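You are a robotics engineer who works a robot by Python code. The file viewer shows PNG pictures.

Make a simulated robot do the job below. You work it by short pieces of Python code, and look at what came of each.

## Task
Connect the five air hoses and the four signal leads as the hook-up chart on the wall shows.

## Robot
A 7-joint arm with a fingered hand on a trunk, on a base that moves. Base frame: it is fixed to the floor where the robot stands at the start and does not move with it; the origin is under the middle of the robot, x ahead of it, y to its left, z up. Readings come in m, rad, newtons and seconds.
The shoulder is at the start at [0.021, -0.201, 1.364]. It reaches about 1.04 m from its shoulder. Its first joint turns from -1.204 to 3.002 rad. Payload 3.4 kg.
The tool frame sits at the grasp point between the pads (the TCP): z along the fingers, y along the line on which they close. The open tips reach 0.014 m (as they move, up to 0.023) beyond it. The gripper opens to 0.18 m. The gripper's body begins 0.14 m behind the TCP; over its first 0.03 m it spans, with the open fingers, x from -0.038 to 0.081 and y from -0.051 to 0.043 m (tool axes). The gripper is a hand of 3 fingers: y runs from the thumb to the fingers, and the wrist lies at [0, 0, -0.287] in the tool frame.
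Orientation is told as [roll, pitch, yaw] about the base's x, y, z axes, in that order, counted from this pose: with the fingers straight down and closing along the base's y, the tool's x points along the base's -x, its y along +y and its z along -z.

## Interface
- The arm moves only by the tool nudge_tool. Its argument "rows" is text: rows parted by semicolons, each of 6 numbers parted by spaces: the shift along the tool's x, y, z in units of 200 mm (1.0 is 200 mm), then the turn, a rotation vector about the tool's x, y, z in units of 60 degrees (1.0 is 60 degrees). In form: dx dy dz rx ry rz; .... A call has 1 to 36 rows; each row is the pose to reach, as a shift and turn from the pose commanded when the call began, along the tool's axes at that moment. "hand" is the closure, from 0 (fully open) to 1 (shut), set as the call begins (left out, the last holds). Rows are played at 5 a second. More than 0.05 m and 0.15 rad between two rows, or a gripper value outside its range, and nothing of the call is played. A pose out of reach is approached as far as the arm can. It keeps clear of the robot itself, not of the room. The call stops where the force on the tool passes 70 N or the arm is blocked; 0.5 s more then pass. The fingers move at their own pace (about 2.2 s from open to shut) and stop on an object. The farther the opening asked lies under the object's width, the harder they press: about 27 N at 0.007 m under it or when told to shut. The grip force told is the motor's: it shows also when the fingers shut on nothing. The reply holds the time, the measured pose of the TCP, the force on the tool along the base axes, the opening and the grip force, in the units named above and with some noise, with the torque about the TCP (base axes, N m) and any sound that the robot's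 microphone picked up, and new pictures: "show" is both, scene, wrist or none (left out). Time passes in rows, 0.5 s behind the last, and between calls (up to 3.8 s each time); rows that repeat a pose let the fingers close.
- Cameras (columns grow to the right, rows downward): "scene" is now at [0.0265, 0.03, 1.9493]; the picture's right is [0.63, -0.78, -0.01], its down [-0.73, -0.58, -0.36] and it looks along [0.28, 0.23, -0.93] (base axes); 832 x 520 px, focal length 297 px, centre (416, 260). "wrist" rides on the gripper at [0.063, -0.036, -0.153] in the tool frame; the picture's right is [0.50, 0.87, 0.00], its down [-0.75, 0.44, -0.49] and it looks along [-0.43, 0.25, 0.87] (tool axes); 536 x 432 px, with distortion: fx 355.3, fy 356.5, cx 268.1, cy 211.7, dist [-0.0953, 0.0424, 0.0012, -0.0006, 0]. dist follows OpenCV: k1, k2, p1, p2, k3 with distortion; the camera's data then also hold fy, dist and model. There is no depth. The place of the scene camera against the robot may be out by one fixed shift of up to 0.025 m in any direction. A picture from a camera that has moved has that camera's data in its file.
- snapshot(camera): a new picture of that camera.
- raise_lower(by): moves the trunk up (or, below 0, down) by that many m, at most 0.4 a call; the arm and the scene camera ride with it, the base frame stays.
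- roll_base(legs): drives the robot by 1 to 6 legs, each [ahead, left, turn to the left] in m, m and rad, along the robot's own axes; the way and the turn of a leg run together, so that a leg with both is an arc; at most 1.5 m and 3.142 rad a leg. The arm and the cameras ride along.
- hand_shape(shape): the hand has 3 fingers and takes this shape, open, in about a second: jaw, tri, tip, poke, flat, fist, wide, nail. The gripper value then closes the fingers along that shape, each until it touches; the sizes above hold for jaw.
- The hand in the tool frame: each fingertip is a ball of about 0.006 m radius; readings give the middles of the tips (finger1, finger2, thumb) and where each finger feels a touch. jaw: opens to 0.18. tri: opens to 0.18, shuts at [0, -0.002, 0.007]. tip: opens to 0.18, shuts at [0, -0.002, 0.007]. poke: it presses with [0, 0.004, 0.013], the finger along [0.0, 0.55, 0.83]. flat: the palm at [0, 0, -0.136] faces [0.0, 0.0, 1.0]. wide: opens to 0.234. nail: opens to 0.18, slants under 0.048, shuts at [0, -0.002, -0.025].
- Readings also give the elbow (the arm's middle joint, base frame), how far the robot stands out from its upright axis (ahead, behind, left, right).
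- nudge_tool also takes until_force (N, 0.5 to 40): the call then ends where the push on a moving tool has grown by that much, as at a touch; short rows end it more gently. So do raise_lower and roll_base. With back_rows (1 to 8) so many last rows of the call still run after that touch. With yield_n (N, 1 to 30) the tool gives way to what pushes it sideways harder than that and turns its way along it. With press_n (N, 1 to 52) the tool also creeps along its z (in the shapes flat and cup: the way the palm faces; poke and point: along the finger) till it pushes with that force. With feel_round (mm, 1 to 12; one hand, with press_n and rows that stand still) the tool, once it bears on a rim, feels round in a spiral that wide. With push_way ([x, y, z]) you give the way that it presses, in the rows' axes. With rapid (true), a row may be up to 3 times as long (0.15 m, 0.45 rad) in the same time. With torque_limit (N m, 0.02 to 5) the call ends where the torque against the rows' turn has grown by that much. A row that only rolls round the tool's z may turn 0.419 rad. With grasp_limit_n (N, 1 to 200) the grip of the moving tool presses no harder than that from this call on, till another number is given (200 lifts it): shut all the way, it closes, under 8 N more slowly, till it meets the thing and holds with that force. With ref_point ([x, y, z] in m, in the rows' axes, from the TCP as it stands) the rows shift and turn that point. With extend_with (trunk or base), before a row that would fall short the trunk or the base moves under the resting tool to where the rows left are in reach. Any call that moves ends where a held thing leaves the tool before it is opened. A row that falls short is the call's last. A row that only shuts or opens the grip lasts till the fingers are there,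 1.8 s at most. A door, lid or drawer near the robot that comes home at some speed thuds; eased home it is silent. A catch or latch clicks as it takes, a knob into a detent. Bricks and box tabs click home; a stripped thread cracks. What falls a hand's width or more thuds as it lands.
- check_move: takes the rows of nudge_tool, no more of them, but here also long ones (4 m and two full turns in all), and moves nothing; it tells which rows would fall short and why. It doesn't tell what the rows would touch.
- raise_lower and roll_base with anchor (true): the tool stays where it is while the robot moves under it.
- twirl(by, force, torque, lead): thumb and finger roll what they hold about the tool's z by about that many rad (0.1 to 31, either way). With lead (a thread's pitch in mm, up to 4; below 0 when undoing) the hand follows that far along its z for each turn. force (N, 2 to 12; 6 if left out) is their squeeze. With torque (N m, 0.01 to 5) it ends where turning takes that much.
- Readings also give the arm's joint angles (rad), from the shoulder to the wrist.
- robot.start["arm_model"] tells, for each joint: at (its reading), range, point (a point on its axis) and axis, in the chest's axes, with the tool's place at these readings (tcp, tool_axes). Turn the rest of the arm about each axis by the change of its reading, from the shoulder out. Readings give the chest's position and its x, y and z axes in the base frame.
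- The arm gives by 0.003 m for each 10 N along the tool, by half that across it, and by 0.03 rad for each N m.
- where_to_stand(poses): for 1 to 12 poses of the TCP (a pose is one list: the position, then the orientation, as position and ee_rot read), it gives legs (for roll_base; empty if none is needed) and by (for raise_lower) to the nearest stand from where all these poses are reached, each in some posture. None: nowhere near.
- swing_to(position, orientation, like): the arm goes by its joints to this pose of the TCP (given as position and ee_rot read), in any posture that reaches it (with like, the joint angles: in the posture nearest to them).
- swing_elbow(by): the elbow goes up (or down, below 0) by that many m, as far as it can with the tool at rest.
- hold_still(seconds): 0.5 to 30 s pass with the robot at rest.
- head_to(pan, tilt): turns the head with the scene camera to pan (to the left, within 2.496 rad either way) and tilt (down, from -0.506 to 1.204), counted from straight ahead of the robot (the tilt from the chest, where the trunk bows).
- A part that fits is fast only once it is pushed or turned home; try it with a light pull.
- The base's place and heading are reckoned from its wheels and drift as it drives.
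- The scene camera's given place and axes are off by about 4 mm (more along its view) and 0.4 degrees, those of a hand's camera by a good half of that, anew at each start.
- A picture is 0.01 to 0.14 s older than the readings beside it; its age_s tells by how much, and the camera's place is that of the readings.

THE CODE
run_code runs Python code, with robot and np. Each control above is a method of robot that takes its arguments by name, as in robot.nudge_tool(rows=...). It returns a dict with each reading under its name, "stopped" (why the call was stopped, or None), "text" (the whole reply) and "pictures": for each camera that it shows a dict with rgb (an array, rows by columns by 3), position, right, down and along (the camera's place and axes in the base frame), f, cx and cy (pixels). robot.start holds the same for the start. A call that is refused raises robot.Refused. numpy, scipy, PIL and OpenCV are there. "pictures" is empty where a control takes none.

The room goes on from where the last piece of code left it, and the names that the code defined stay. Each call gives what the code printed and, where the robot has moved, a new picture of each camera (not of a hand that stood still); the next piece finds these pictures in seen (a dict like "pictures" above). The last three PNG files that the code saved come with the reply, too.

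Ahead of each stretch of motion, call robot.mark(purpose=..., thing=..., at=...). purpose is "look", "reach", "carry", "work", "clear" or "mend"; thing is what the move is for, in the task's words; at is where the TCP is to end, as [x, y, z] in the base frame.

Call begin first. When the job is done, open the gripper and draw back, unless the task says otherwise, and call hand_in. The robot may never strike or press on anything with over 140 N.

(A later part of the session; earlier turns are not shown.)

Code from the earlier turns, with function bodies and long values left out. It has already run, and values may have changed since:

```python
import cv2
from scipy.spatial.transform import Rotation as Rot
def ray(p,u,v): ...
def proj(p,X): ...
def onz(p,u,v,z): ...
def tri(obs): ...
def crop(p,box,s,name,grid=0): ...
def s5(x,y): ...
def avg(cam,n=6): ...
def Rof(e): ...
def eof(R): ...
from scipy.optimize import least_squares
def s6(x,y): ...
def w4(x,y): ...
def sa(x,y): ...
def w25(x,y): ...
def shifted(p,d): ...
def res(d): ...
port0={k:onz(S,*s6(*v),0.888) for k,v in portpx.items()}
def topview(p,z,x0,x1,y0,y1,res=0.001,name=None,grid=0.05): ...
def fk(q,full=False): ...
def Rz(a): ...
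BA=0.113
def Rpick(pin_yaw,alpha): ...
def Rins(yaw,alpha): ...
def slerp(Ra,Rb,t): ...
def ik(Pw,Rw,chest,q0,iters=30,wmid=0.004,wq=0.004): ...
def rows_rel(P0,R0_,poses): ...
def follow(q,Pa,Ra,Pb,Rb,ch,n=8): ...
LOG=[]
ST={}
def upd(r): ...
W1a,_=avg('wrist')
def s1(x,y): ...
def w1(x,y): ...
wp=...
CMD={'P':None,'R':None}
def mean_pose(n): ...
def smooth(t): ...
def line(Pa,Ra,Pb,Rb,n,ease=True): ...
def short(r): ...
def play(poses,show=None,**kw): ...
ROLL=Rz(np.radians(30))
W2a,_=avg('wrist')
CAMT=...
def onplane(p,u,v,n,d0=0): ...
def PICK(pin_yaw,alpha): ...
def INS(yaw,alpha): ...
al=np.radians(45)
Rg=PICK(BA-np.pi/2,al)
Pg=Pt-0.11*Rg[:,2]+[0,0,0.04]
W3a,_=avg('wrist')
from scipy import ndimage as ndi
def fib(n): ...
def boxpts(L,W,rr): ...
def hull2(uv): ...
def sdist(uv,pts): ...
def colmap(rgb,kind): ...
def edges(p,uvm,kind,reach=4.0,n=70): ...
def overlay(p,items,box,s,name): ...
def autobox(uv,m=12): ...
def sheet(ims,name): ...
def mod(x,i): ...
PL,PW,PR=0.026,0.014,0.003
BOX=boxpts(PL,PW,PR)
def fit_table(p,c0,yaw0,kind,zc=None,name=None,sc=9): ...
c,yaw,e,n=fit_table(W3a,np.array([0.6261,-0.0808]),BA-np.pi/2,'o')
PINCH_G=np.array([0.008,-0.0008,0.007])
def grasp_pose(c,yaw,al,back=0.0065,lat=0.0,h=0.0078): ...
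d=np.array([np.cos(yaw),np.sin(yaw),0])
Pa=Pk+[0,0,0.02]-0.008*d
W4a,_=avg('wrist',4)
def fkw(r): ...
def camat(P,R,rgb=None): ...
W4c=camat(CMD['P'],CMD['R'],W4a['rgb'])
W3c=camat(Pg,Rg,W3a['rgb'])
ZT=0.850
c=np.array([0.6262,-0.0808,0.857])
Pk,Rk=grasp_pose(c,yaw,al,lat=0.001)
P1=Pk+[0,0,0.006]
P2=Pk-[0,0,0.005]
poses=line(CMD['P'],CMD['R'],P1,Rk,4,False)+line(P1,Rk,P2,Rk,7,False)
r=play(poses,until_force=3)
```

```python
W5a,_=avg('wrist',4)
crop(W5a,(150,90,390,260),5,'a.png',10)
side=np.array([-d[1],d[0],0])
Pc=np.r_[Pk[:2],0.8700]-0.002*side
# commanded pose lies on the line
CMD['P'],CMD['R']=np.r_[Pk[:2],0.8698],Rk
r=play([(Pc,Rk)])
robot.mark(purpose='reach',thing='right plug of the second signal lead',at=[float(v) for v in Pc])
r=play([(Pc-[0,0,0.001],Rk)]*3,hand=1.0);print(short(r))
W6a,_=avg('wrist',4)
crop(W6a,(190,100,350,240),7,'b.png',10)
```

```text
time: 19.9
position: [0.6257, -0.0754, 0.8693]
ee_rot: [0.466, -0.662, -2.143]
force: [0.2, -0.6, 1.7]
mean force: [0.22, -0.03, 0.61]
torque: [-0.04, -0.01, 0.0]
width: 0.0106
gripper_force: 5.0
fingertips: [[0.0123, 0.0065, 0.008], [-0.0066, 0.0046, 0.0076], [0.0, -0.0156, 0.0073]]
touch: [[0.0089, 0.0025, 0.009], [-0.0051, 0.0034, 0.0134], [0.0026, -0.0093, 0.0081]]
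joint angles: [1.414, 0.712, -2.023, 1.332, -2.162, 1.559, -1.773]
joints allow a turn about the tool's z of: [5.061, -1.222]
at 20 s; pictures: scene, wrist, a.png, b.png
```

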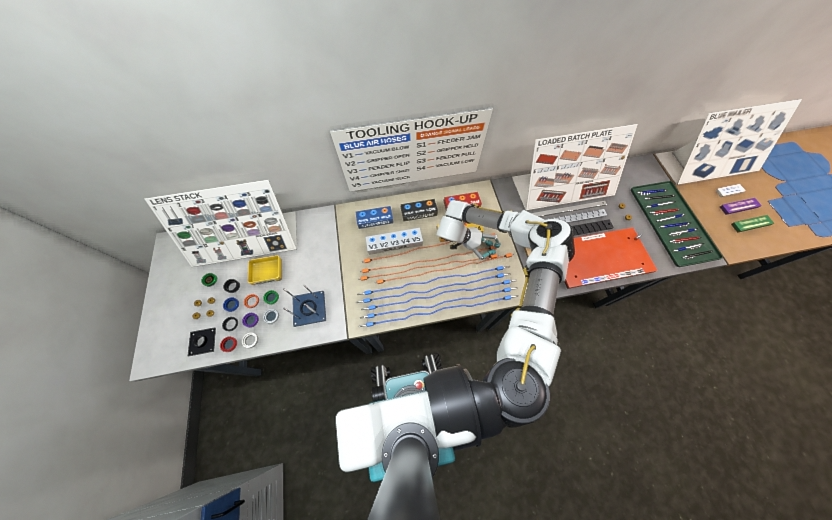

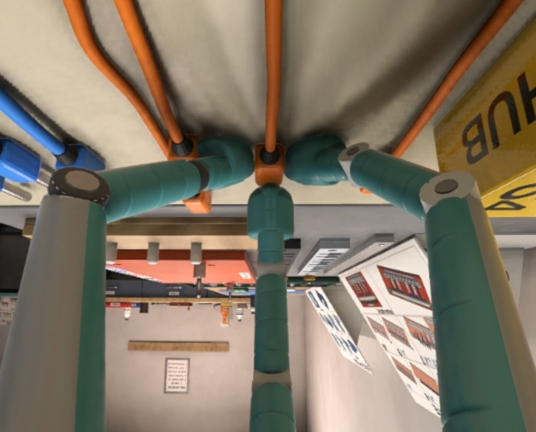

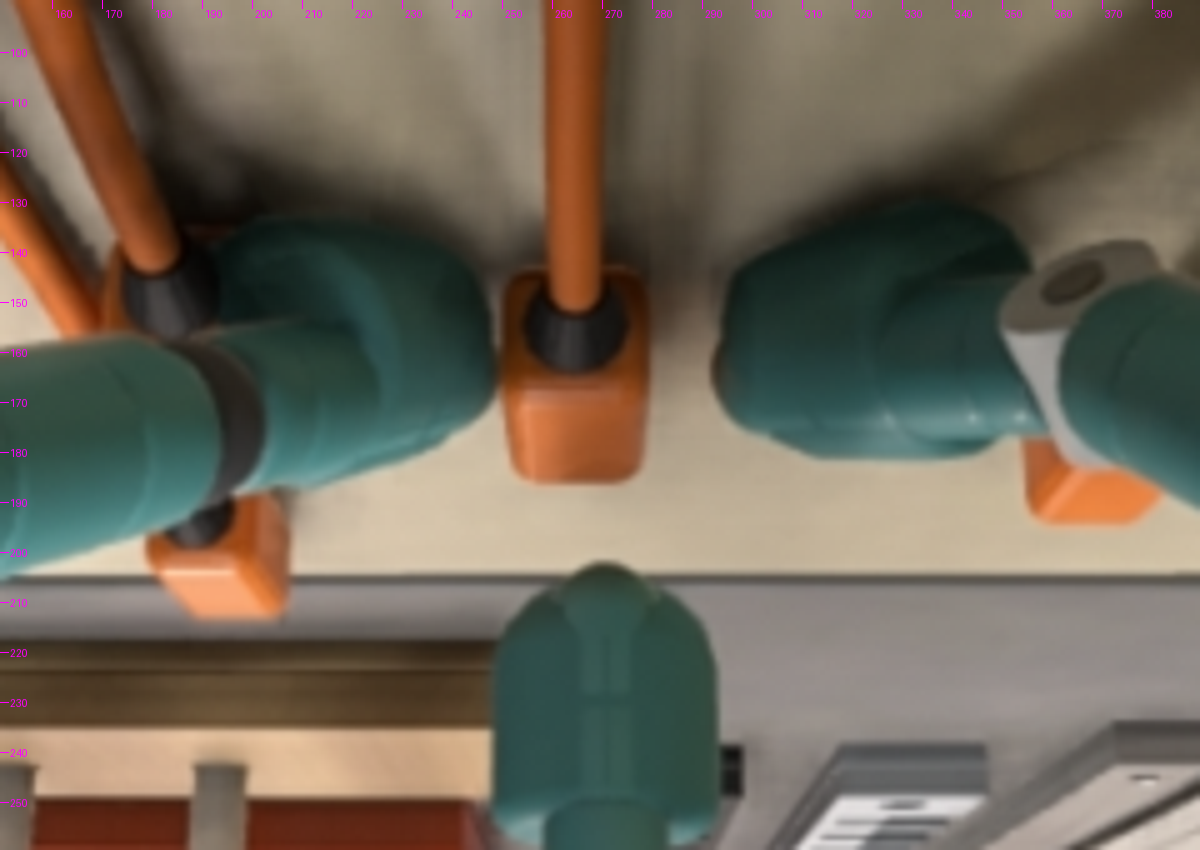

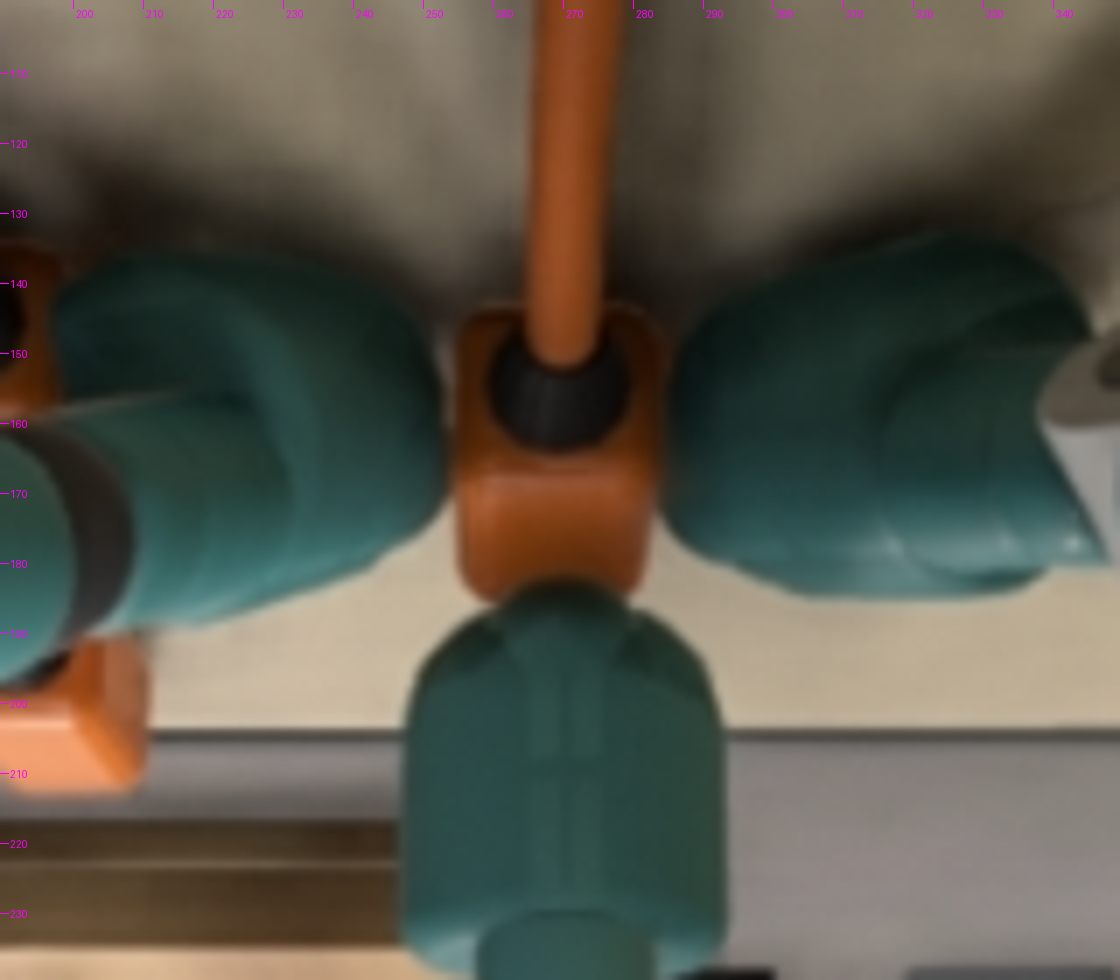

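```python
GR0={'P':CMD['P'].copy(),'R':CMD['R'].copy(),'c':c.copy(),'yaw':yaw}
robot.mark(purpose='carry',thing='second signal lead, plug to S2',at=[0.727,0.074,0.91])
r=play(line(CMD['P'],CMD['R'],CMD['P']+[0,0,0.045]-0.015*d,CMD['R'],6));print(short(r))
W7a,_=avg('wrist',4)
crop(W7a,(190,100,350,240),7,'b.png',10)
```

```text
time: 21.8
position: [0.6234, -0.0615, 0.9131]
ee_rot: [0.461, -0.659, -2.149]
force: [0.1, 0.6, -1.3]
torque: [-0.01, 0.02, 0.02]
width: 0.0113
gripper_force: 19.4
fingertips: [[0.0092, 0.007, 0.0067], [0.0004, 0.0012, 0.0046], [0.0, -0.0125, 0.0068]]
touch: [[0.0073, 0.004, 0.0072], [0.002, -0.0011, 0.0093], [0.0019, -0.009, 0.0055]]
joint angles: [1.485, 0.731, -2.009, 1.414, -2.129, 1.641, -1.773]
joints allow a turn about the tool's z of: [5.236, -1.222]
at 22 s; pictures: scene, wrist, b.png
```

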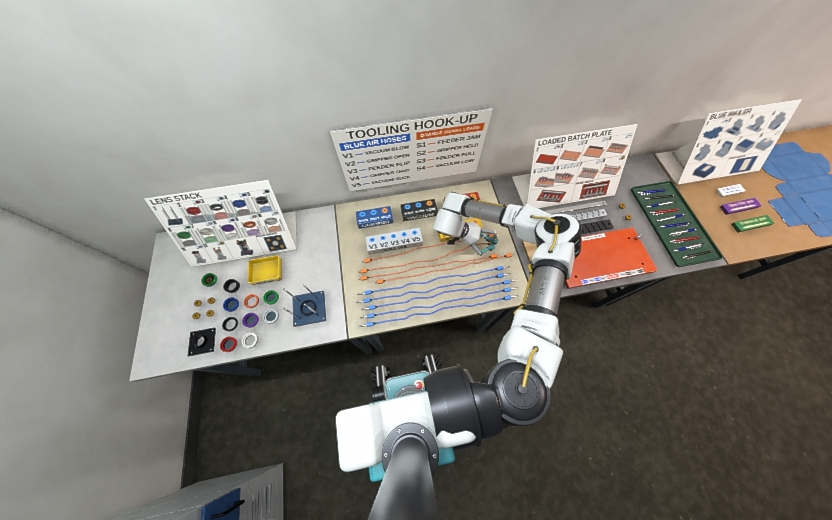

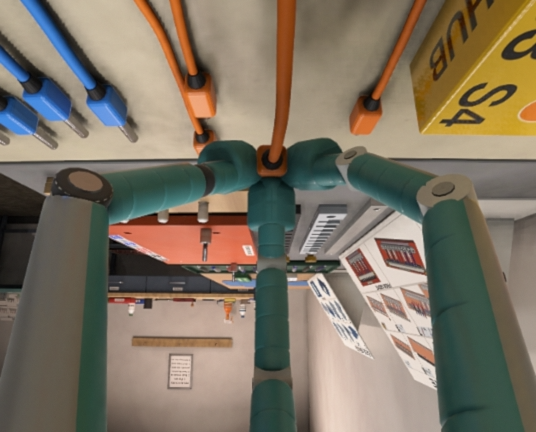

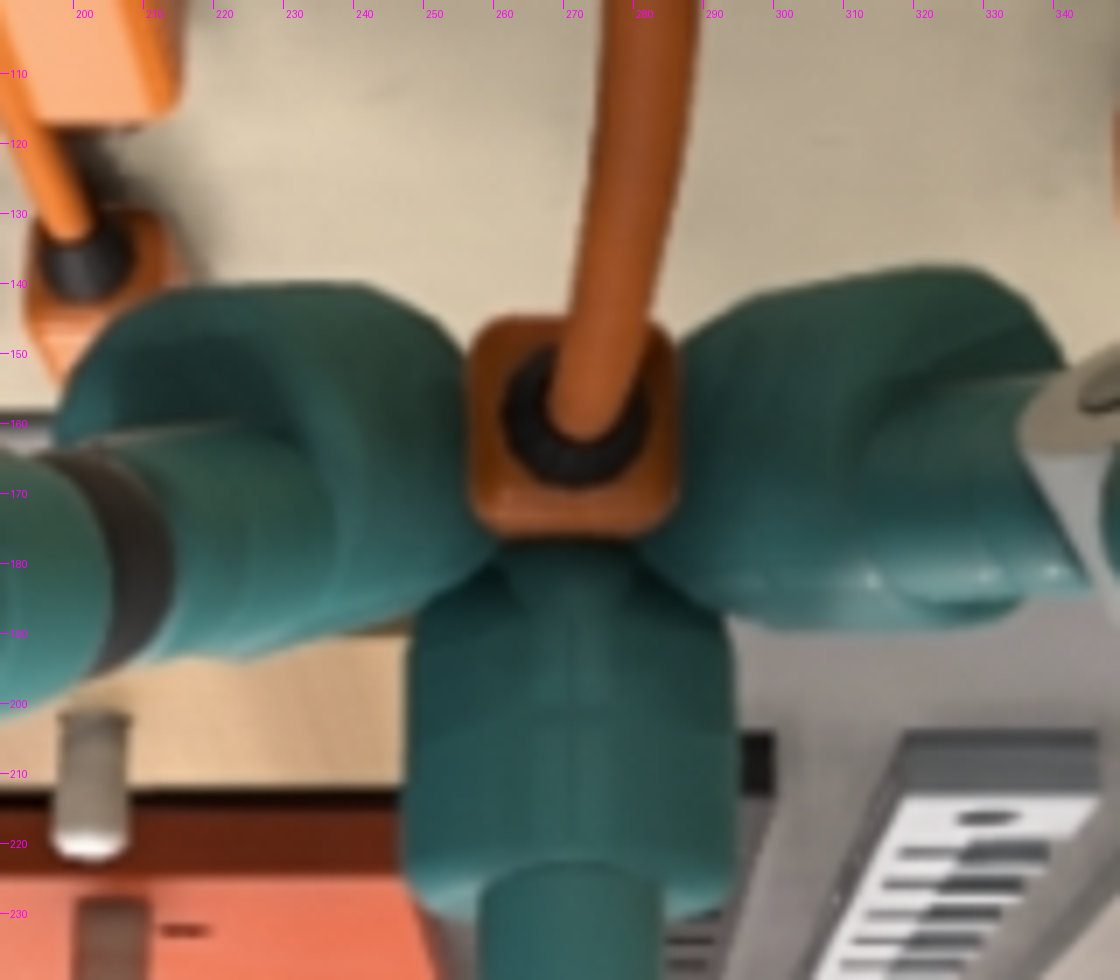

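```python
CAMG=dict(CAMT)
for k in ('position','right','down','along'): CAMG[k]=ROLL@CAMT[k]   # camera in the grip frame G (R = G@ROLL)
print({k:CAMG[k] for k in ('position','right','down','along')})
def Rplug(a,b,g):
    # columns: pin axis, lateral, normal ; a = angle from tool z toward -x', b = sideways, g = roll
    ax=np.array([-np.sin(a)*np.cos(b),np.sin(b),np.cos(a)*np.cos(b)])
    y=np.array([0,1.,0]);y=y-ax*(ax@y);y/=np.linalg.norm(y)
    return np.stack([ax,y,np.cross(ax,y)],1)@Rot.from_euler('x',g).as_matrix()
TH=np.linspace(0,2*np.pi,48,endpoint=False)
def circ(x,r): return np.stack([np.full(48,x),r*np.cos(TH),r*np.sin(TH)],1)
def edges2(p,uvm,kind,reach,mode,n=90):
    poly,eq=hull2(uvm);poly=np.r_[poly,poly[:1]]
    s=np.r_[0,np.cumsum(np.linalg.norm(np.diff(poly,axis=0),axis=1))]
    ss=np.linspace(0,s[-1],n,endpoint=False)
    P_=np.stack([np.interp(ss,s,poly[:,0]),np.interp(ss,s,poly[:,1])],1)
    N_=eq[np.argmax(P_@eq[:,:2].T+eq[:,2],1),:2]
    a=p['rgb'].astype(float);ts=np.arange(-reach-2,reach+2.01,0.25);out=[]
    for c_,nr in zip(P_,N_):
        xy=c_+ts[:,None]*nr
        col=np.stack([ndi.map_coordinates(a[...,k],[xy[:,1],xy[:,0]],order=1) for k in range(3)],1)
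        cm=colmap(col,kind);thr=0.15 if kind=='o' else 0.09
        if mode=='cone': idx=np.where((cm[:-1]<=thr)&(cm[1:]>thr))[0]
        else: idx=np.where((cm[:-1]>thr)&(cm[1:]<=thr))[0]
        idx=idx[(idx>=8)&(idx<len(ts)-9)]
        if not len(idx): continue
        i=idx[np.argmin(np.abs(ts[idx]))];ci,co=col[i-7],col[i+8]
        if mode=='cone' and ci.max()>70: continue
        w=(col[i-7:i+9]-co)@(ci-co)/max(1,(ci-co)@(ci-co));j=np.where((w[:-1]>.5)&(w[1:]<=.5))[0]
        if not len(j): continue
        j=j[0];out.append(c_+(ts[i-7+j]+0.25*(w[j]-.5)/(w[j]-w[j+1]))*nr)
    return np.array(out).reshape(-1,2)
def fit_hand(rgb,kind,x0=None,name='a.png',wa=1.0):
    p=dict(CAMG);p['rgb']=rgb
    x=np.array([0.0135,0.0015,-0.003,np.radians(26),0,0,0.0048]) if x0 is None else x0.copy();xp=x.copy()
    # x[:3] = middle of the rear face
    B=BOX+[PL/2,0,0]
    mb=lambda x:proj(p,x[:3]+B@Rplug(*x[3:6]).T)
    mc=lambda x:proj(p,x[:3]+np.r_[circ(0,x[6]),circ(-0.008,0.003)]@Rplug(*x[3:6]).T)
    for reach in (6,4,2.5,1.5):
        E=edges2(p,mb(x),kind,reach,'body');C=edges2(p,mc(x),kind,reach,'cone',50)
        f=lambda x:np.r_[sdist(mb(x),E),sdist(mc(x),C),(x[3:6]-xp[3:6])*wa*np.array([3,3,2]),(x[6]-0.0048)*1000,(x[2]-xp[2])*60]
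        x=least_squares(f,x,loss='cauchy',f_scale=0.5,x_scale=[1e-3]*3+[.03]*3+[3e-4]).x
    tip=x[:3]+Rplug(*x[3:6])[:,0]*(PL+PIN[kind])
    if name: overlay(p,[('hull',mb(x),(0,255,0)),('hull',mc(x),(0,255,255)),('pts',E,(255,0,255)),('pts',C,(255,255,0)),('pts',proj(p,tip),(255,255,255))],(232,125,312,205),10,name)
    return x,tip,np.median(np.abs(sdist(mb(x),E))),len(E),len(C)
# pin lengths from the earlier pictures
d_=np.array([np.cos(BA-np.pi/2),np.sin(BA-np.pi/2),0])
c2,_,_,_=fit_table(W2a,c,yaw,'o');print('orange tip',(onz(W2a,4.9,29.6,0.857)-c2)@d_-PL/2)
c1,y1,e1_,_=fit_table(W1a,onz(W1a,151.5,102.2,0.857),yaw,'b');print('blue',c1,y1,e1_,(onz(W1a,118.8,84.3,0.857)-c1)@d_-PL/2)
PIN={'o':0.010,'b':0.028}
xh,tip,e,n1_,n2_=fit_hand(W7a['rgb'],'o');print(xh,np.degrees(xh[3:6]),tip,e,n1_,n2_)
xh6,tip6,e,n1_,n2_=fit_hand(W6a['rgb'],'o',np.array([0.016,0,-0.001,np.radians(45),0,0,0.0048]),'b.png');print(xh6,np.degrees(xh6[3:6]),tip6,e,n1_,n2_)
G0=GR0['R']@ROLL.T;print('rear from table',G0.T@(GR0['c']-d*PL/2-GR0['P']))
```

```text
{'position': array([ 0.0726,  0.    , -0.153 ]), 'right': array([0., 1., 0.]), 'down': array([-0.8707,  0.    , -0.4917]), 'along': array([-0.4918,  0.0004,  0.8707])}
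orange tip 0.009706533546992363
blue [ 0.5325 -0.091   0.857 ] -1.44711039648708 0.07695359612143271 0.030799003463588083
[ 0.0134  0.0016  0.0009  0.4412 -0.0188 -0.0022  0.0048] [25.2804 -1.0785 -0.1259] [-0.002   0.001   0.0334] 0.10786457231375834 81 35
[ 0.0146  0.0006  0.0034  0.7708 -0.0177  0.0347  0.0048] [44.1651 -1.0146  1.9873] [-0.0105 -0.      0.0292] 0.16184421489782608 69 34
rear from table [0.0136 0.0002 0.0034]
at 22 s; pictures: a.png, b.png
```

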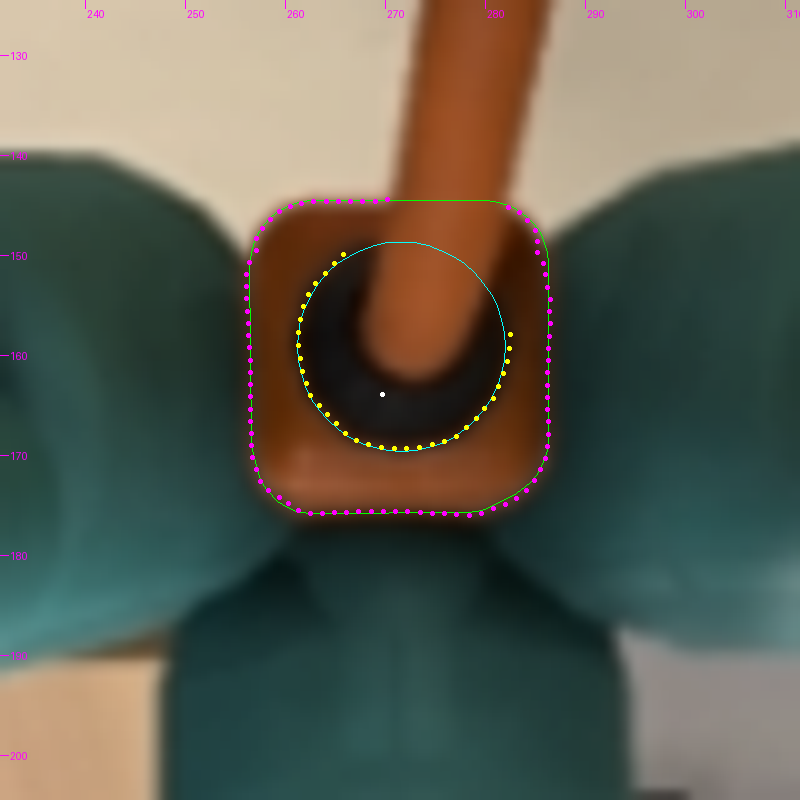

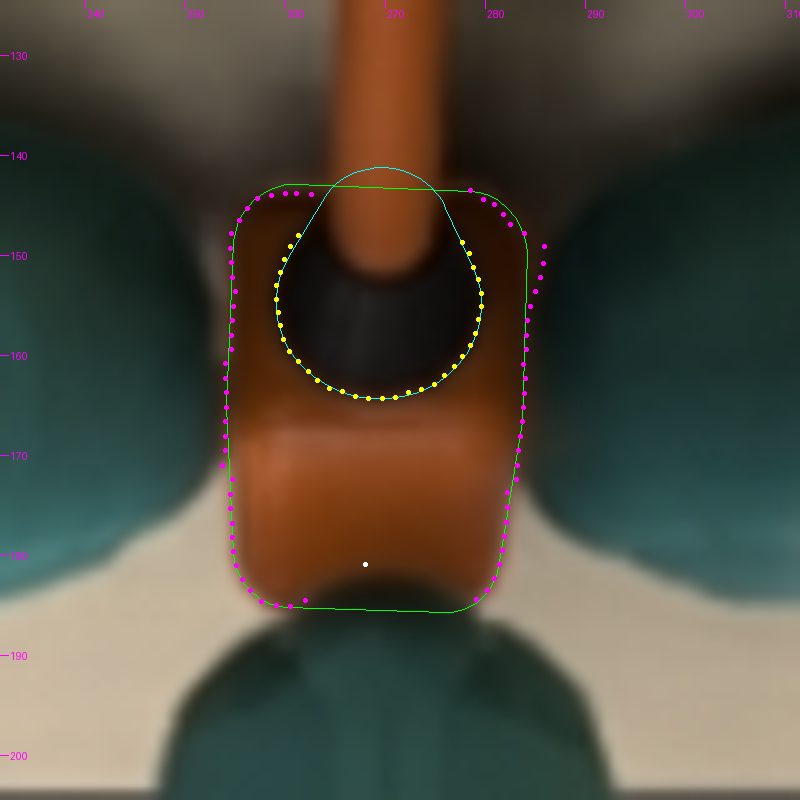

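```python
PIN={'o':0.010,'b':0.030}
KIND={k:('o' if k[0]=='S' and k[1].isdigit() or k in('HELD','LOW','FULL','JAM') else 'b') for k in port0}
PORT={k:onz(W1a,*w1(*wp[k]),0.886) if k in wp else None for k in port0}
PORT['V5']=2*PORT['V4']-PORT['V3']
def patch(p,X,half=0.016,res=0.00025):
    n=int(half/res);g=np.arange(-n,n+1)*res
    XX,YY=np.meshgrid(g,g,indexing='ij')
    uv=proj(p,np.stack([X[0]+XX.ravel(),X[1]+YY.ravel(),np.full(XX.size,X[2])],1)).astype(np.float32)
    H_,W_=p['rgb'].shape[:2]
    ok=((uv[:,0]>1)&(uv[:,0]<W_-2)&(uv[:,1]>1)&(uv[:,1]<H_-2)).reshape(XX.shape)
    return cv2.remap(p['rgb'],uv[:,0].reshape(XX.shape),uv[:,1].reshape(XX.shape),cv2.INTER_CUBIC).astype(float),XX,YY,ok
def find_hole(p,X,kind,search=0.009):
    if (X-p['position'])@p['along']<0.08: return None
    rel=X-p['position']
    if (rel@p['along'])/np.linalg.norm(rel)<0.68: return None
    im,XX,YY,ok=patch(p,X,search+0.008)
    ch=im[...,0] if kind=='o' else im[...,2]
    if not ok[ok.shape[0]//2,ok.shape[1]//2]: return None
    sc=ndi.gaussian_filter(ch,16)-ndi.gaussian_filter(ch,5)
    cm=((im[...,0]-im[...,1]) if kind=='o' else (im[...,2]-im[...,0]))/(im.max(2)+20)
    rr=np.hypot(XX,YY);ker=((rr>0.0045)&(rr<0.0075)).astype(float);ker/=ker.sum()
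    ringc=((cm>0.22)&(ch>70)&ok).astype(float)
    if kind=='o': ringc*= (im[...,1]>0.36*im[...,0])
    else: ringc*=(im[...,2]>im[...,1]*1.1)
    cov=cv2.filter2D(ringc,-1,ker,borderType=cv2.BORDER_CONSTANT)
    sc[(rr>search)|(cov<0.85)]=-1
    i,j=np.unravel_index(np.argmax(sc),sc.shape)
    if sc[i,j]<12: return None
    cx,cy=XX[i,j],YY[i,j]
    for _ in range(4):
        r_=np.hypot(XX-cx,YY-cy);bg=np.median(ch[(r_>0.005)&(r_<0.007)])
        lo=ch[r_<0.0015].min()
        w=np.clip((bg-ch)/(bg-lo+1e-6)-0.3,0,0.45)*(r_<0.005)
        if w.sum()<=0: return None
        cx,cy=(w*XX).sum()/w.sum(),(w*YY).sum()/w.sum()
    if lo>0.62*bg: return None
    return proj(p,X+[cx,cy,0])[0]
def detect(p,search=0.009,skip=()):
    o={}
    for k,X in PORT.items():
        if k in skip: continue
        uv=find_hole(p,X,KIND[k],search)
        if uv is not None:o[k]=uv
    return o
VIEWS=[]
for p in (W1a,W2a,W3a,W7a):
    o=detect(p);VIEWS.append((p,o));print(len(o),{k:(v-proj(p,PORT[k])[0]).round(1).tolist() for k,v in o.items()})
def moved(p,t,w):
    q=dict(p);Rm=Rot.from_rotvec(w).as_matrix();q['position']=np.array(p['position'])+t
    for k in ('right','down','along'):q[k]=Rm@p[k]
    return q
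GROUPS=[['V1','V2','V3','V4','V5'],['S1','S2','S3','S4'],['OPEN','SHUT','HELD'],['SUCK','BLOW','LOW'],['FLIP','FULL','JAM']]
def layout(x):
    o={}
    for g,names in enumerate(GROUPS):
        pitch=x[15] if g<2 else x[16]
        for i,k in enumerate(names):
            s=(i-(len(names)-1)/2)*pitch;a=x[3*g+2]
            o[k]=np.array([x[3*g]+s*np.sin(a),x[3*g+1]-s*np.cos(a),x[17]+(x[18] if g>=2 else 0)])
    return o
LX=np.r_[np.concatenate([[*np.mean([PORT[k] for k in g],0)[:2],BA] for g in GROUPS]),0.044,0.048,0.886,0]
def bundle():
    global LX,PORT,EXT
    n=len(VIEWS);x0=np.r_[LX,np.zeros(6+6*n)]
    def cam(x,i):
        p=VIEWS[i][0];Cm=np.stack([p['right'],p['down'],p['along']],1)
        return moved(p,Cm@x[19:22]+x[25+6*i:28+6*i],Cm@x[22:25]+x[28+6*i:31+6*i])
    def f(x):
        L=layout(x);out=[]
        for i,(p,o) in enumerate(VIEWS):
            if o: out.append((proj(cam(x,i),np.array([L[k] for k in o]))-np.array(list(o.values()))).ravel()/0.2)
            out+= [x[25+6*i:28+6*i]/0.0012,x[28+6*i:31+6*i]/0.002]
        out+=[x[19:22]/0.002,x[22:25]/0.004,(x[2:15:3]-x[2:15:3].mean())/0.002,[x[18]/0.0003]]
        return np.concatenate(out)
    s=least_squares(f,x0,loss='soft_l1',f_scale=1.5,x_scale=1e-3);x=s.x
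    LX=x[:19];PORT=layout(x);EXT=x[19:25]
    print('layout',LX,'ext',EXT,'rms',np.sqrt(np.mean(s.fun**2)))
    return x
xb=bundle();print(xb[25:].reshape(-1,6))
for k,v in PORT.items():print(k,v)
```

```text
17 {'OPEN': [-0.0, 0.0], 'SHUT': [-0.1, 0.2], 'HELD': [-0.1, -0.1], 'SUCK': [-0.1, 0.1], 'BLOW': [-0.0, 0.2], 'LOW': [-0.1, 0.1], 'FLIP': [-0.0, -0.1], 'FULL': [0.1, 0.1], 'JAM': [0.1, -0.0], 'V1': [0.1, 0.0], 'V2': [-0.1, 0.0], 'V3': [0.1, -0.0], 'V4': [0.1, 0.1], 'S1': [0.1, 0.1], 'S2': [-0.1, 0.2], 'S3': [-0.0, 0.0], 'S4': [-0.0, 0.1]}
12 {'OPEN': [-0.3, -0.7], 'SHUT': [-0.6, -0.6], 'HELD': [-0.6, -0.8], 'SUCK': [-0.9, -0.5], 'BLOW': [-0.8, -0.4], 'LOW': [-1.1, -0.5], 'V1': [-0.4, -0.9], 'V3': [-0.5, -0.9], 'V4': [-0.6, -0.8], 'V5': [-0.9, -0.8], 'S1': [-1.1, -0.9], 'S4': [-1.8, -1.1]}
2 {'S3': [-5.0, 4.2], 'S4': [-4.5, 3.4]}
0 {}
layout [ 0.694   0.3317  0.1186  0.7273  0.0525  0.1185  0.816   0.4118  0.1186  0.8392  0.2174  0.1184  0.8624  0.0228  0.1187  0.0442  0.0482  0.8921 -0.    ] ext [ 0.0001  0.0004  0.0007 -0.0034  0.002   0.0015] rms 0.18993217472363563
[[-0.0001 -0.0005 -0.0003 -0.0003  0.0002  0.0003]
 [ 0.0001  0.0006  0.0003  0.001  -0.0001 -0.0006]
 [ 0.     -0.0001 -0.     -0.0003 -0.      0.0003]
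 [ 0.      0.      0.      0.      0.      0.    ]]
V1 [0.6836 0.4195 0.8921]
V2 [0.6888 0.3756 0.8921]
V3 [0.694  0.3317 0.8921]
V4 [0.6993 0.2878 0.8921]
V5 [0.7045 0.2439 0.8921]
S1 [0.7194 0.1183 0.8921]
S2 [0.7246 0.0744 0.8921]
S3 [0.7299 0.0305 0.8921]
S4 [ 0.7351 -0.0134  0.8921]
OPEN [0.8103 0.4597 0.8921]
SHUT [0.816  0.4118 0.8921]
HELD [0.8217 0.3639 0.8921]
SUCK [0.8335 0.2653 0.8921]
BLOW [0.8392 0.2174 0.8921]
LOW [0.8449 0.1695 0.8921]
FLIP [0.8567 0.0707 0.8921]
FULL [0.8624 0.0228 0.8921]
JAM [ 0.8681 -0.025   0.8921]
at 22 s; pictures: none, as the robot has not moved
```

```python
BA=float(LX[2:15:3].mean())
UP=np.array([0,0,1.]);AW=np.array([np.cos(BA),np.sin(BA),0]);RT=np.array([np.sin(BA),-np.cos(BA),0])
def ins_R(xh,yaw):
    # hand orientation that stands the plug upright; the tool's z leans along yaw
    Rp=Rplug(xh[3],xh[4],0);dd=np.array([np.cos(yaw),np.sin(yaw),0])
    ax=-UP; n=-dd; y=np.cross(n,ax)
    G=np.stack([ax,y,n],1)@Rp.T
    return G@ROLL
def ins_pose(xh,tip,X,yaw):
    R_=ins_R(xh,yaw);return X-(R_@ROLL.T)@tip,R_
def bez(pts,t):
    pts=[np.array(p,float) for p in pts]
    while len(pts)>1: pts=[a+(b-a)*t for a,b in zip(pts[:-1],pts[1:])]
    return pts[0]
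def ease(t): return 0.35*t+0.65*smooth(t)
def path(pts,Rs,n=None,vmax=0.035,wmax=0.125):
    # Bezier through control points; rotation along the list Rs
    ang=np.r_[0,np.cumsum([Rot.from_matrix(b@a.T).magnitude() for a,b in zip(Rs[:-1],Rs[1:])])]+np.arange(len(Rs))*1e-9
    def rot(s):
        a=s*ang[-1];i=min(np.searchsorted(ang,a,side='right')-1,len(Rs)-2);return slerp(Rs[i],Rs[i+1],(a-ang[i])/(ang[i+1]-ang[i]))
    for m in ([n] if n else range(2,37)):
        ps=[(bez(pts,ease(t)),rot(ease(t))) for t in np.linspace(0,1,m+1)]
        dv=max(np.linalg.norm(b[0]-a[0]) for a,b in zip(ps[:-1],ps[1:]));dw=max(Rot.from_matrix(b[1]@a[1].T).magnitude() for a,b in zip(ps[:-1],ps[1:]))
        if dv<=vmax and dw<=wmax: break
    return ps[1:]
def chk(poses):
    t=robot.check_move(rows=rows_rel(CMD['P'],CMD['R'],poses))['text'].split('\n')[0];return t
yi=BA+np.pi/2
Ph,Rh=ins_pose(xh,tip,PORT['S2']+0.022*UP+0.018*RT-0.012*AW,yi)
print(Ph,Rh[:,2],Rh@CAMT['position'])
poses=path([CMD['P'],CMD['P']+0.06*UP,Ph+0.03*UP+0.04*RT-0.03*AW,Ph],[CMD['R'],Rh],vmax=0.025,wmax=0.10)
t=chk(poses);print(len(poses),t)
if t.startswith('every'):
    robot.mark(purpose='carry',thing='second signal lead, plug to S2',at=[float(v) for v in ins_pose(xh,tip,PORT['S2']-0.01*UP,yi)[0]])
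    r=play(poses);print(short(r))
    W8a,_=avg('wrist',4)
    xh,tip,e,n1_,n2_=fit_hand(W8a['rgb'],'o',xh);print(xh,np.degrees(xh[3:6]),tip,e,n1_,n2_)
    o=detect(W8a);print({k:(v-proj(W8a,PORT[k])[0]).round(1).tolist() for k,v in o.items()})
```

```text
[0.7148 0.0425 0.9452] [-0.0336  0.4261 -0.9041] [-0.0032 -0.      0.1693]
17 every row is in reach
time: 26.8
position: [0.716, 0.0419, 0.9444]
ee_rot: [-0.215, 0.388, -2.016]
force: [-1.2, 0.2, 0.3]
torque: [-0.02, -0.05, 0.0]
width: 0.0113
gripper_force: 18.2
fingertips: [[0.0088, 0.0062, 0.0067], [0.0004, 0.0012, 0.0046], [0.0, -0.0125, 0.0068]]
touch: [[0.0071, 0.0043, 0.0066], [0.0022, -0.0009, 0.0078], [0.0008, -0.009, 0.0057]]
joint angles: [1.265, 0.88, -1.536, 0.843, -1.131, 1.311, -2.775]
joints allow a turn about the tool's z of: [5.934, -0.175]
[ 0.0126  0.0015  0.0033  0.4402 -0.023  -0.0042  0.0048] [25.2239 -1.3191 -0.2422] [-0.0028  0.0007  0.0358] 0.14538423728427574 75 33
{'S1': [-0.4, 1.0], 'S2': [-0.2, 1.9], 'LOW': [0.6, 0.7], 'FLIP': [0.0, 1.5]}
at 27 s; pictures: scene, wrist, a.png
```

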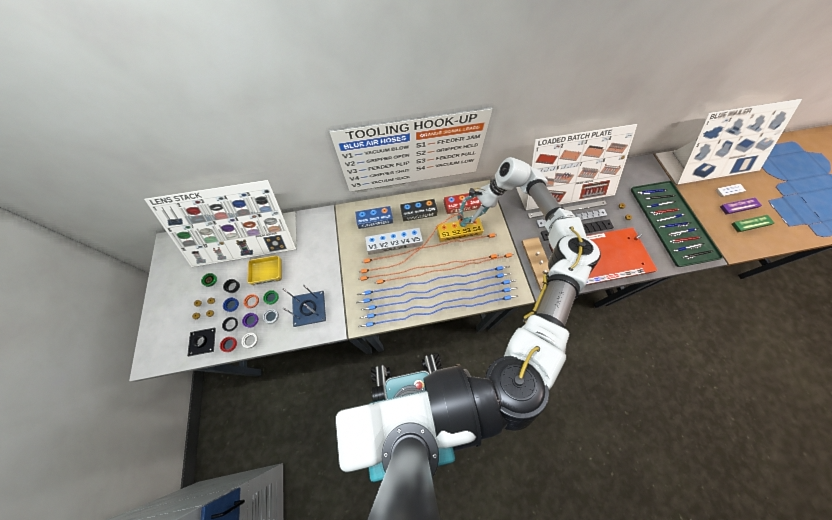

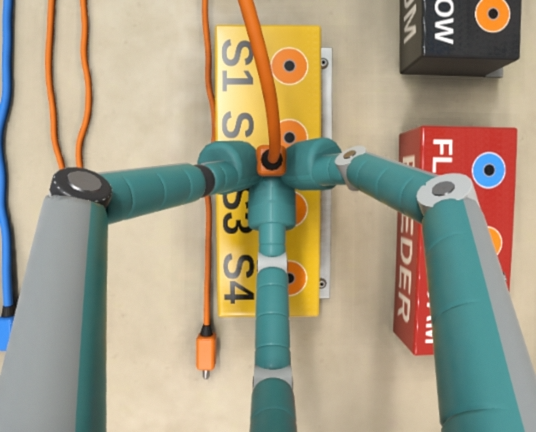

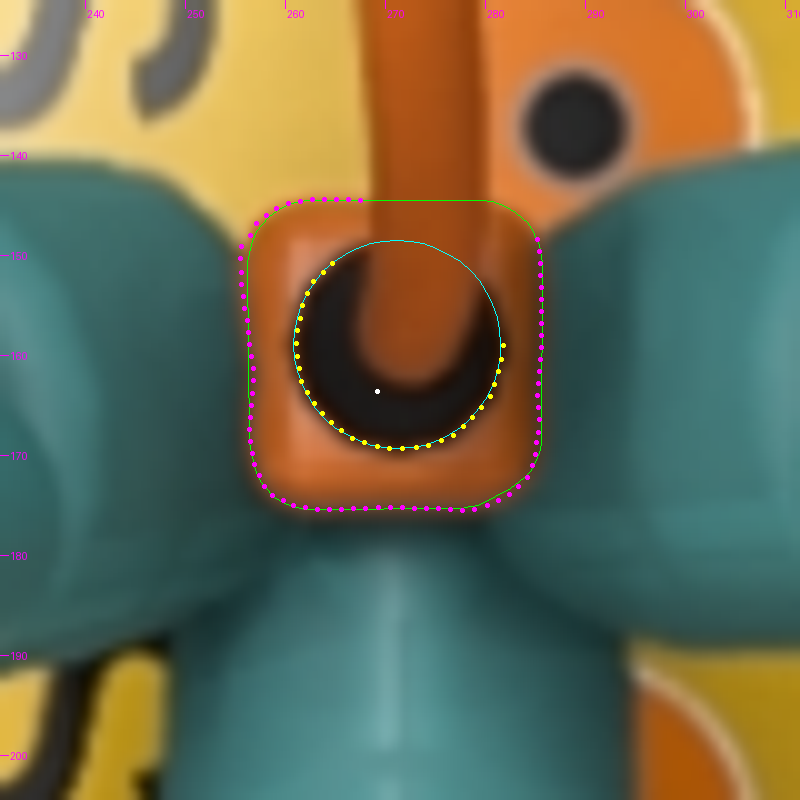

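```python
def cam_fix(p,o):
    Cm=np.stack([p['right'],p['down'],p['along']],1)
    cam=lambda x:moved(p,Cm@EXT[:3]+x[:3],Cm@EXT[3:]+x[3:])
    X=np.array([PORT[k] for k in o]).reshape(-1,3);U=np.array(list(o.values())).reshape(-1,2)
    f=lambda x:np.r_[((proj(cam(x),X)-U).ravel()/0.25 if len(o) else []),x[:3]/0.0012,x[3:]/0.003]
    s=least_squares(f,np.zeros(6),loss='soft_l1',x_scale=1e-3)
    return cam(s.x),s.x,(np.abs(s.fun[:-6]).max()*0.25 if len(o) else 0)
CG=np.stack([CAMG['right'],CAMG['down'],CAMG['along']],1)
def g2w(pc,Xg):
    Cm=np.stack([pc['right'],pc['down'],pc['along']],1)
    return pc['position']+Cm@CG.T@(Xg-CAMG['position'])
VIEWS.append((W8a,o));xb=bundle()
pc,xx,e=cam_fix(W8a,o);print(xx,e)
tw=g2w(pc,tip);rw=g2w(pc,xh[:3]);print('tip',tw,'axis',(tw-rw)/np.linalg.norm(tw-rw),'port',PORT['S2'])
delta=PORT['S2']-tw
Pseat0=CMD['P']+delta   # pose with the tip on the hole's mouth
Rh=CMD['R']
poses=path([CMD['P'],Pseat0+0.018*UP,Pseat0+0.006*UP],[Rh,Rh],n=5)
r=play(poses);print(short(r))
W9a,_=avg('wrist',3);o9=detect(W9a);pc,xx,e=cam_fix(W9a,o9);print(o9.keys(),xx,e,'tip-port',g2w(pc,tip)-PORT['S2'])
```

```text
layout [0.6943 0.3304 0.1172 0.727  0.0513 0.1173 0.8161 0.4101 0.1174 0.839  0.2159 0.1172 0.8617 0.0215 0.1176 0.0442 0.0482 0.8913 0.    ] ext [-0.0006 -0.0005  0.0017 -0.0032  0.0019  0.0028] rms 0.23979451475754157
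[-0.0001  0.0006 -0.0006  0.     -0.0001  0.    ] 0.15144563545715073
tip [0.7137 0.0547 0.9102] axis [-0.0052 -0.0057 -1.    ] port [0.7244 0.0733 0.8913]
time: 28.5
position: [0.7251, 0.0606, 0.9337]
ee_rot: [-0.216, 0.388, -2.016]
force: [0.6, -0.7, 0.1]
torque: [0.0, 0.0, 0.01]
width: 0.0113
gripper_force: 18.6
fingertips: [[0.0088, 0.0062, 0.0067], [0.0004, 0.0012, 0.0046], [0.0, -0.0125, 0.0068]]
touch: [[0.0069, 0.0039, 0.0059], [0.0017, -0.0001, 0.0078], [0.0012, -0.009, 0.0057]]
joint angles: [1.255, 0.822, -1.536, 0.791, -1.133, 1.297, -2.775]
joints allow a turn about the tool's z of: [5.934, -0.175]
dict_keys(['LOW']) [-0.0001  0.0001 -0.      0.0001  0.0002  0.0002] 0.0034841407873784647 tip-port [-0.0008  0.0005  0.0082]
at 29 s; pictures: scene, wrist
```

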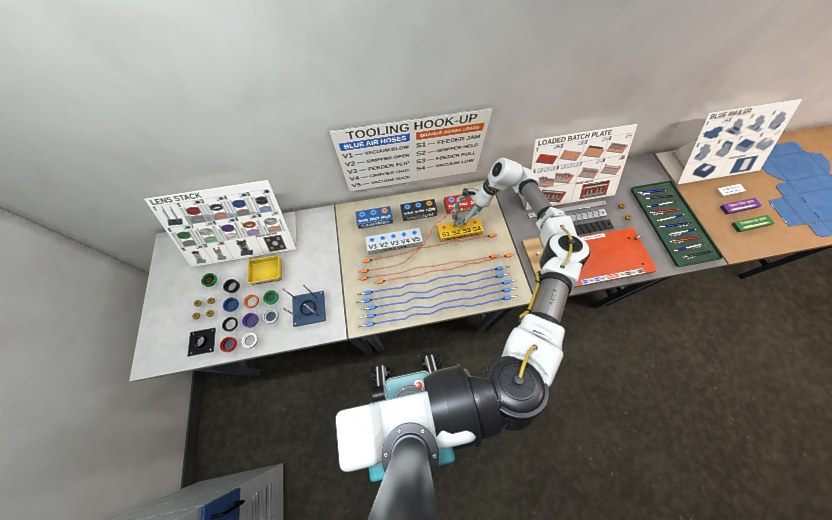

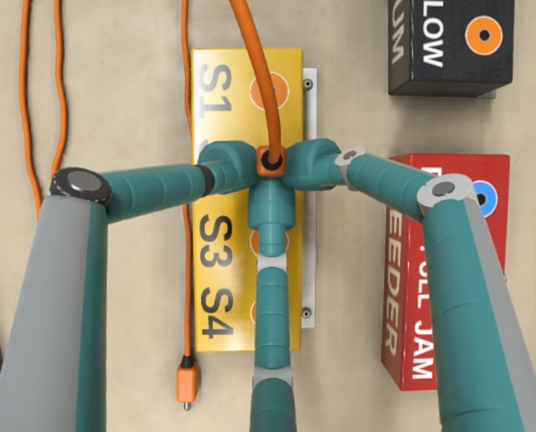

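```python
robot.mark(purpose='work',thing='second signal lead, plug into S2',at=[float(v) for v in Pseat0-0.01*UP])
Pseat0=Pseat0+np.array([0.0004,-0.0002,0])
def play_line(Pb,n,**kw):
    Pa=CMD['P'].copy();R_=CMD['R'].copy()
    r=play(line(Pa,R_,Pb,R_,n,False),**kw)
    if r['stopped']:
        u=(Pb-Pa)/np.linalg.norm(Pb-Pa);CMD['P']=Pa+u*((ST['P']-Pa)@u);CMD['R']=R_
    return r
play([(Pseat0+0.004*UP,Rh)]) if False else None
r=play_line(Pseat0-0.014*UP,10,until_force=5);print(short(r));print('depth',(Pseat0-ST['P'])[2])
W10a,_=avg('wrist',3);print(fit_hand(W10a['rgb'],'o',xh))
```

```text
time: 31.3
position: [0.726, 0.0614, 0.9148]
ee_rot: [-0.215, 0.386, -2.016]
force: [0.6, -0.4, -0.5]
torque: [-0.02, -0.05, -0.01]
width: 0.0117
gripper_force: 27.0
fingertips: [[0.009, 0.0075, 0.0055], [0.0004, 0.0012, 0.0046], [0.0, -0.0109, 0.0047]]
touch: [[0.0068, 0.0043, 0.0065], [0.0026, 0.0005, 0.0096], [0.0019, -0.0085, 0.005]]
joint angles: [1.227, 0.801, -1.531, 0.754, -1.129, 1.281, -2.803]
joints allow a turn about the tool's z of: [5.934, -0.175]
stopped in row 10: the force on the tool changed by as much as was asked; the commanded pose now lies on the row's line, as far along as the tool got
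depth 0.011516257634838767
(array([ 0.0121,  0.0021,  0.0037,  0.4346, -0.0186, -0.0025,  0.0048]), array([-0.0031,  0.0014,  0.0363]), np.float64(0.1473555528076247), 74, 31)
at 31 s; pictures: scene, wrist, a.png
```

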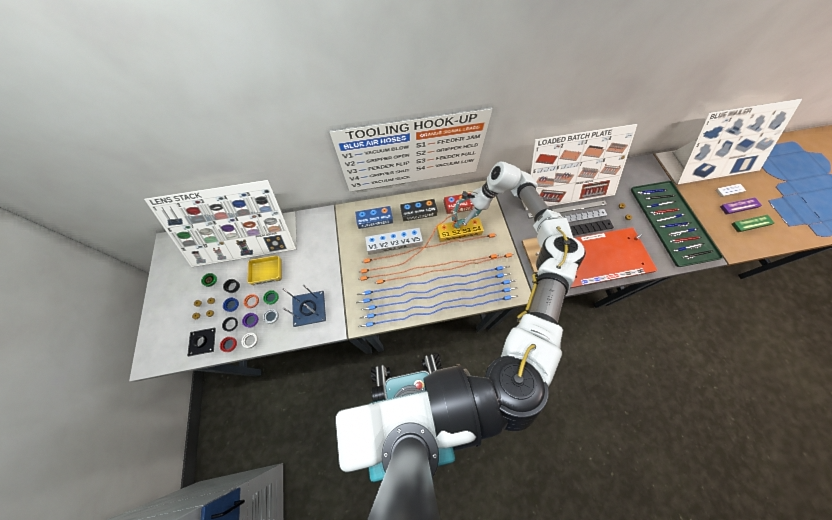

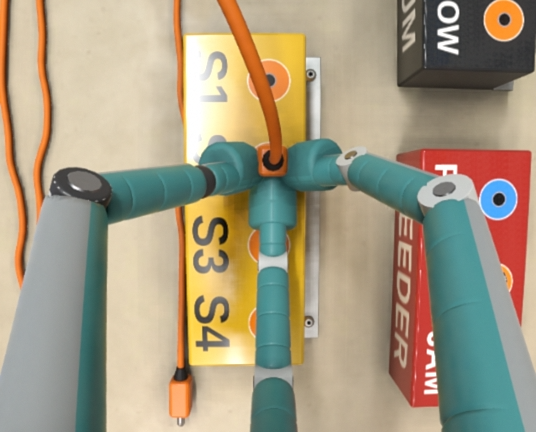

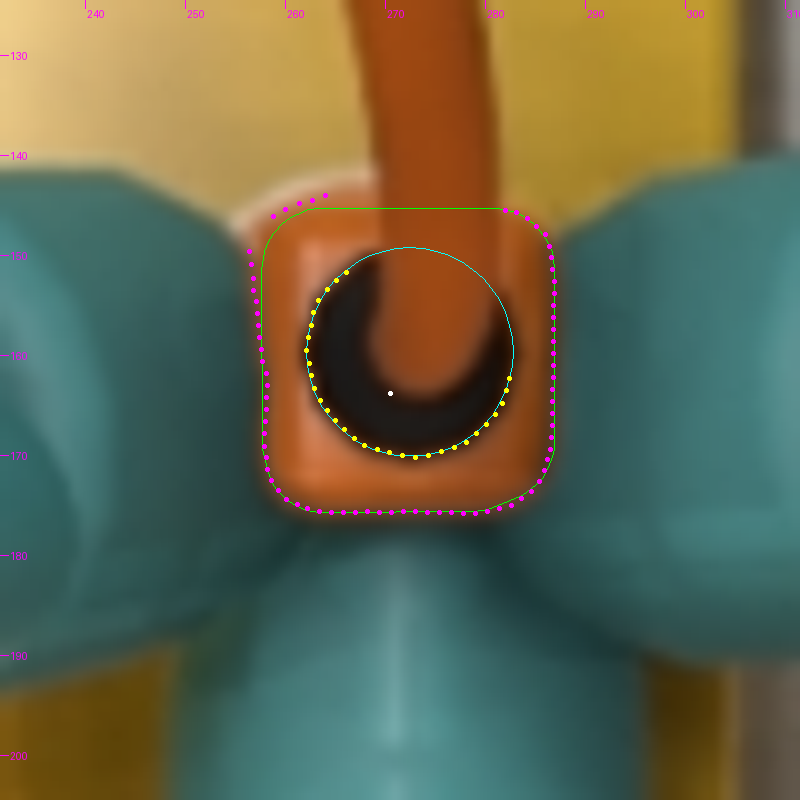

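```python
r=play_line(CMD['P']-0.009*UP,9,until_force=15);print(short(r));print('depth',(Pseat0-ST['P'])[2])
W11a,_=avg('wrist',3);print(fit_hand(W11a['rgb'],'o',xh))
```

```text
time: 33.8
position: [0.7275, 0.0596, 0.9123]
ee_rot: [-0.215, 0.391, -2.018]
force: [-0.2, -3.4, 9.8]
torque: [0.06, 0.01, 0.01]
width: 0.0125
gripper_force: 27.0
fingertips: [[0.0095, 0.0063, 0.0056], [0.0004, 0.0012, 0.0046], [0.0, -0.0109, 0.0047]]
touch: [[0.0075, 0.0045, 0.0066], [0.0023, 0.0001, 0.0072], [0.0005, -0.0095, 0.0051]]
joint angles: [1.22, 0.794, -1.527, 0.733, -1.122, 1.281, -2.815]
joints allow a turn about the tool's z of: [5.934, -0.175]
depth 0.014016257634838714
(array([ 0.0131,  0.0017,  0.0004,  0.4175, -0.0256,  0.0023,  0.0047]), array([-0.0015,  0.0007,  0.0333]), np.float64(0.12145830954148096), 68, 31)
at 34 s; pictures: scene, wrist, a.png
```

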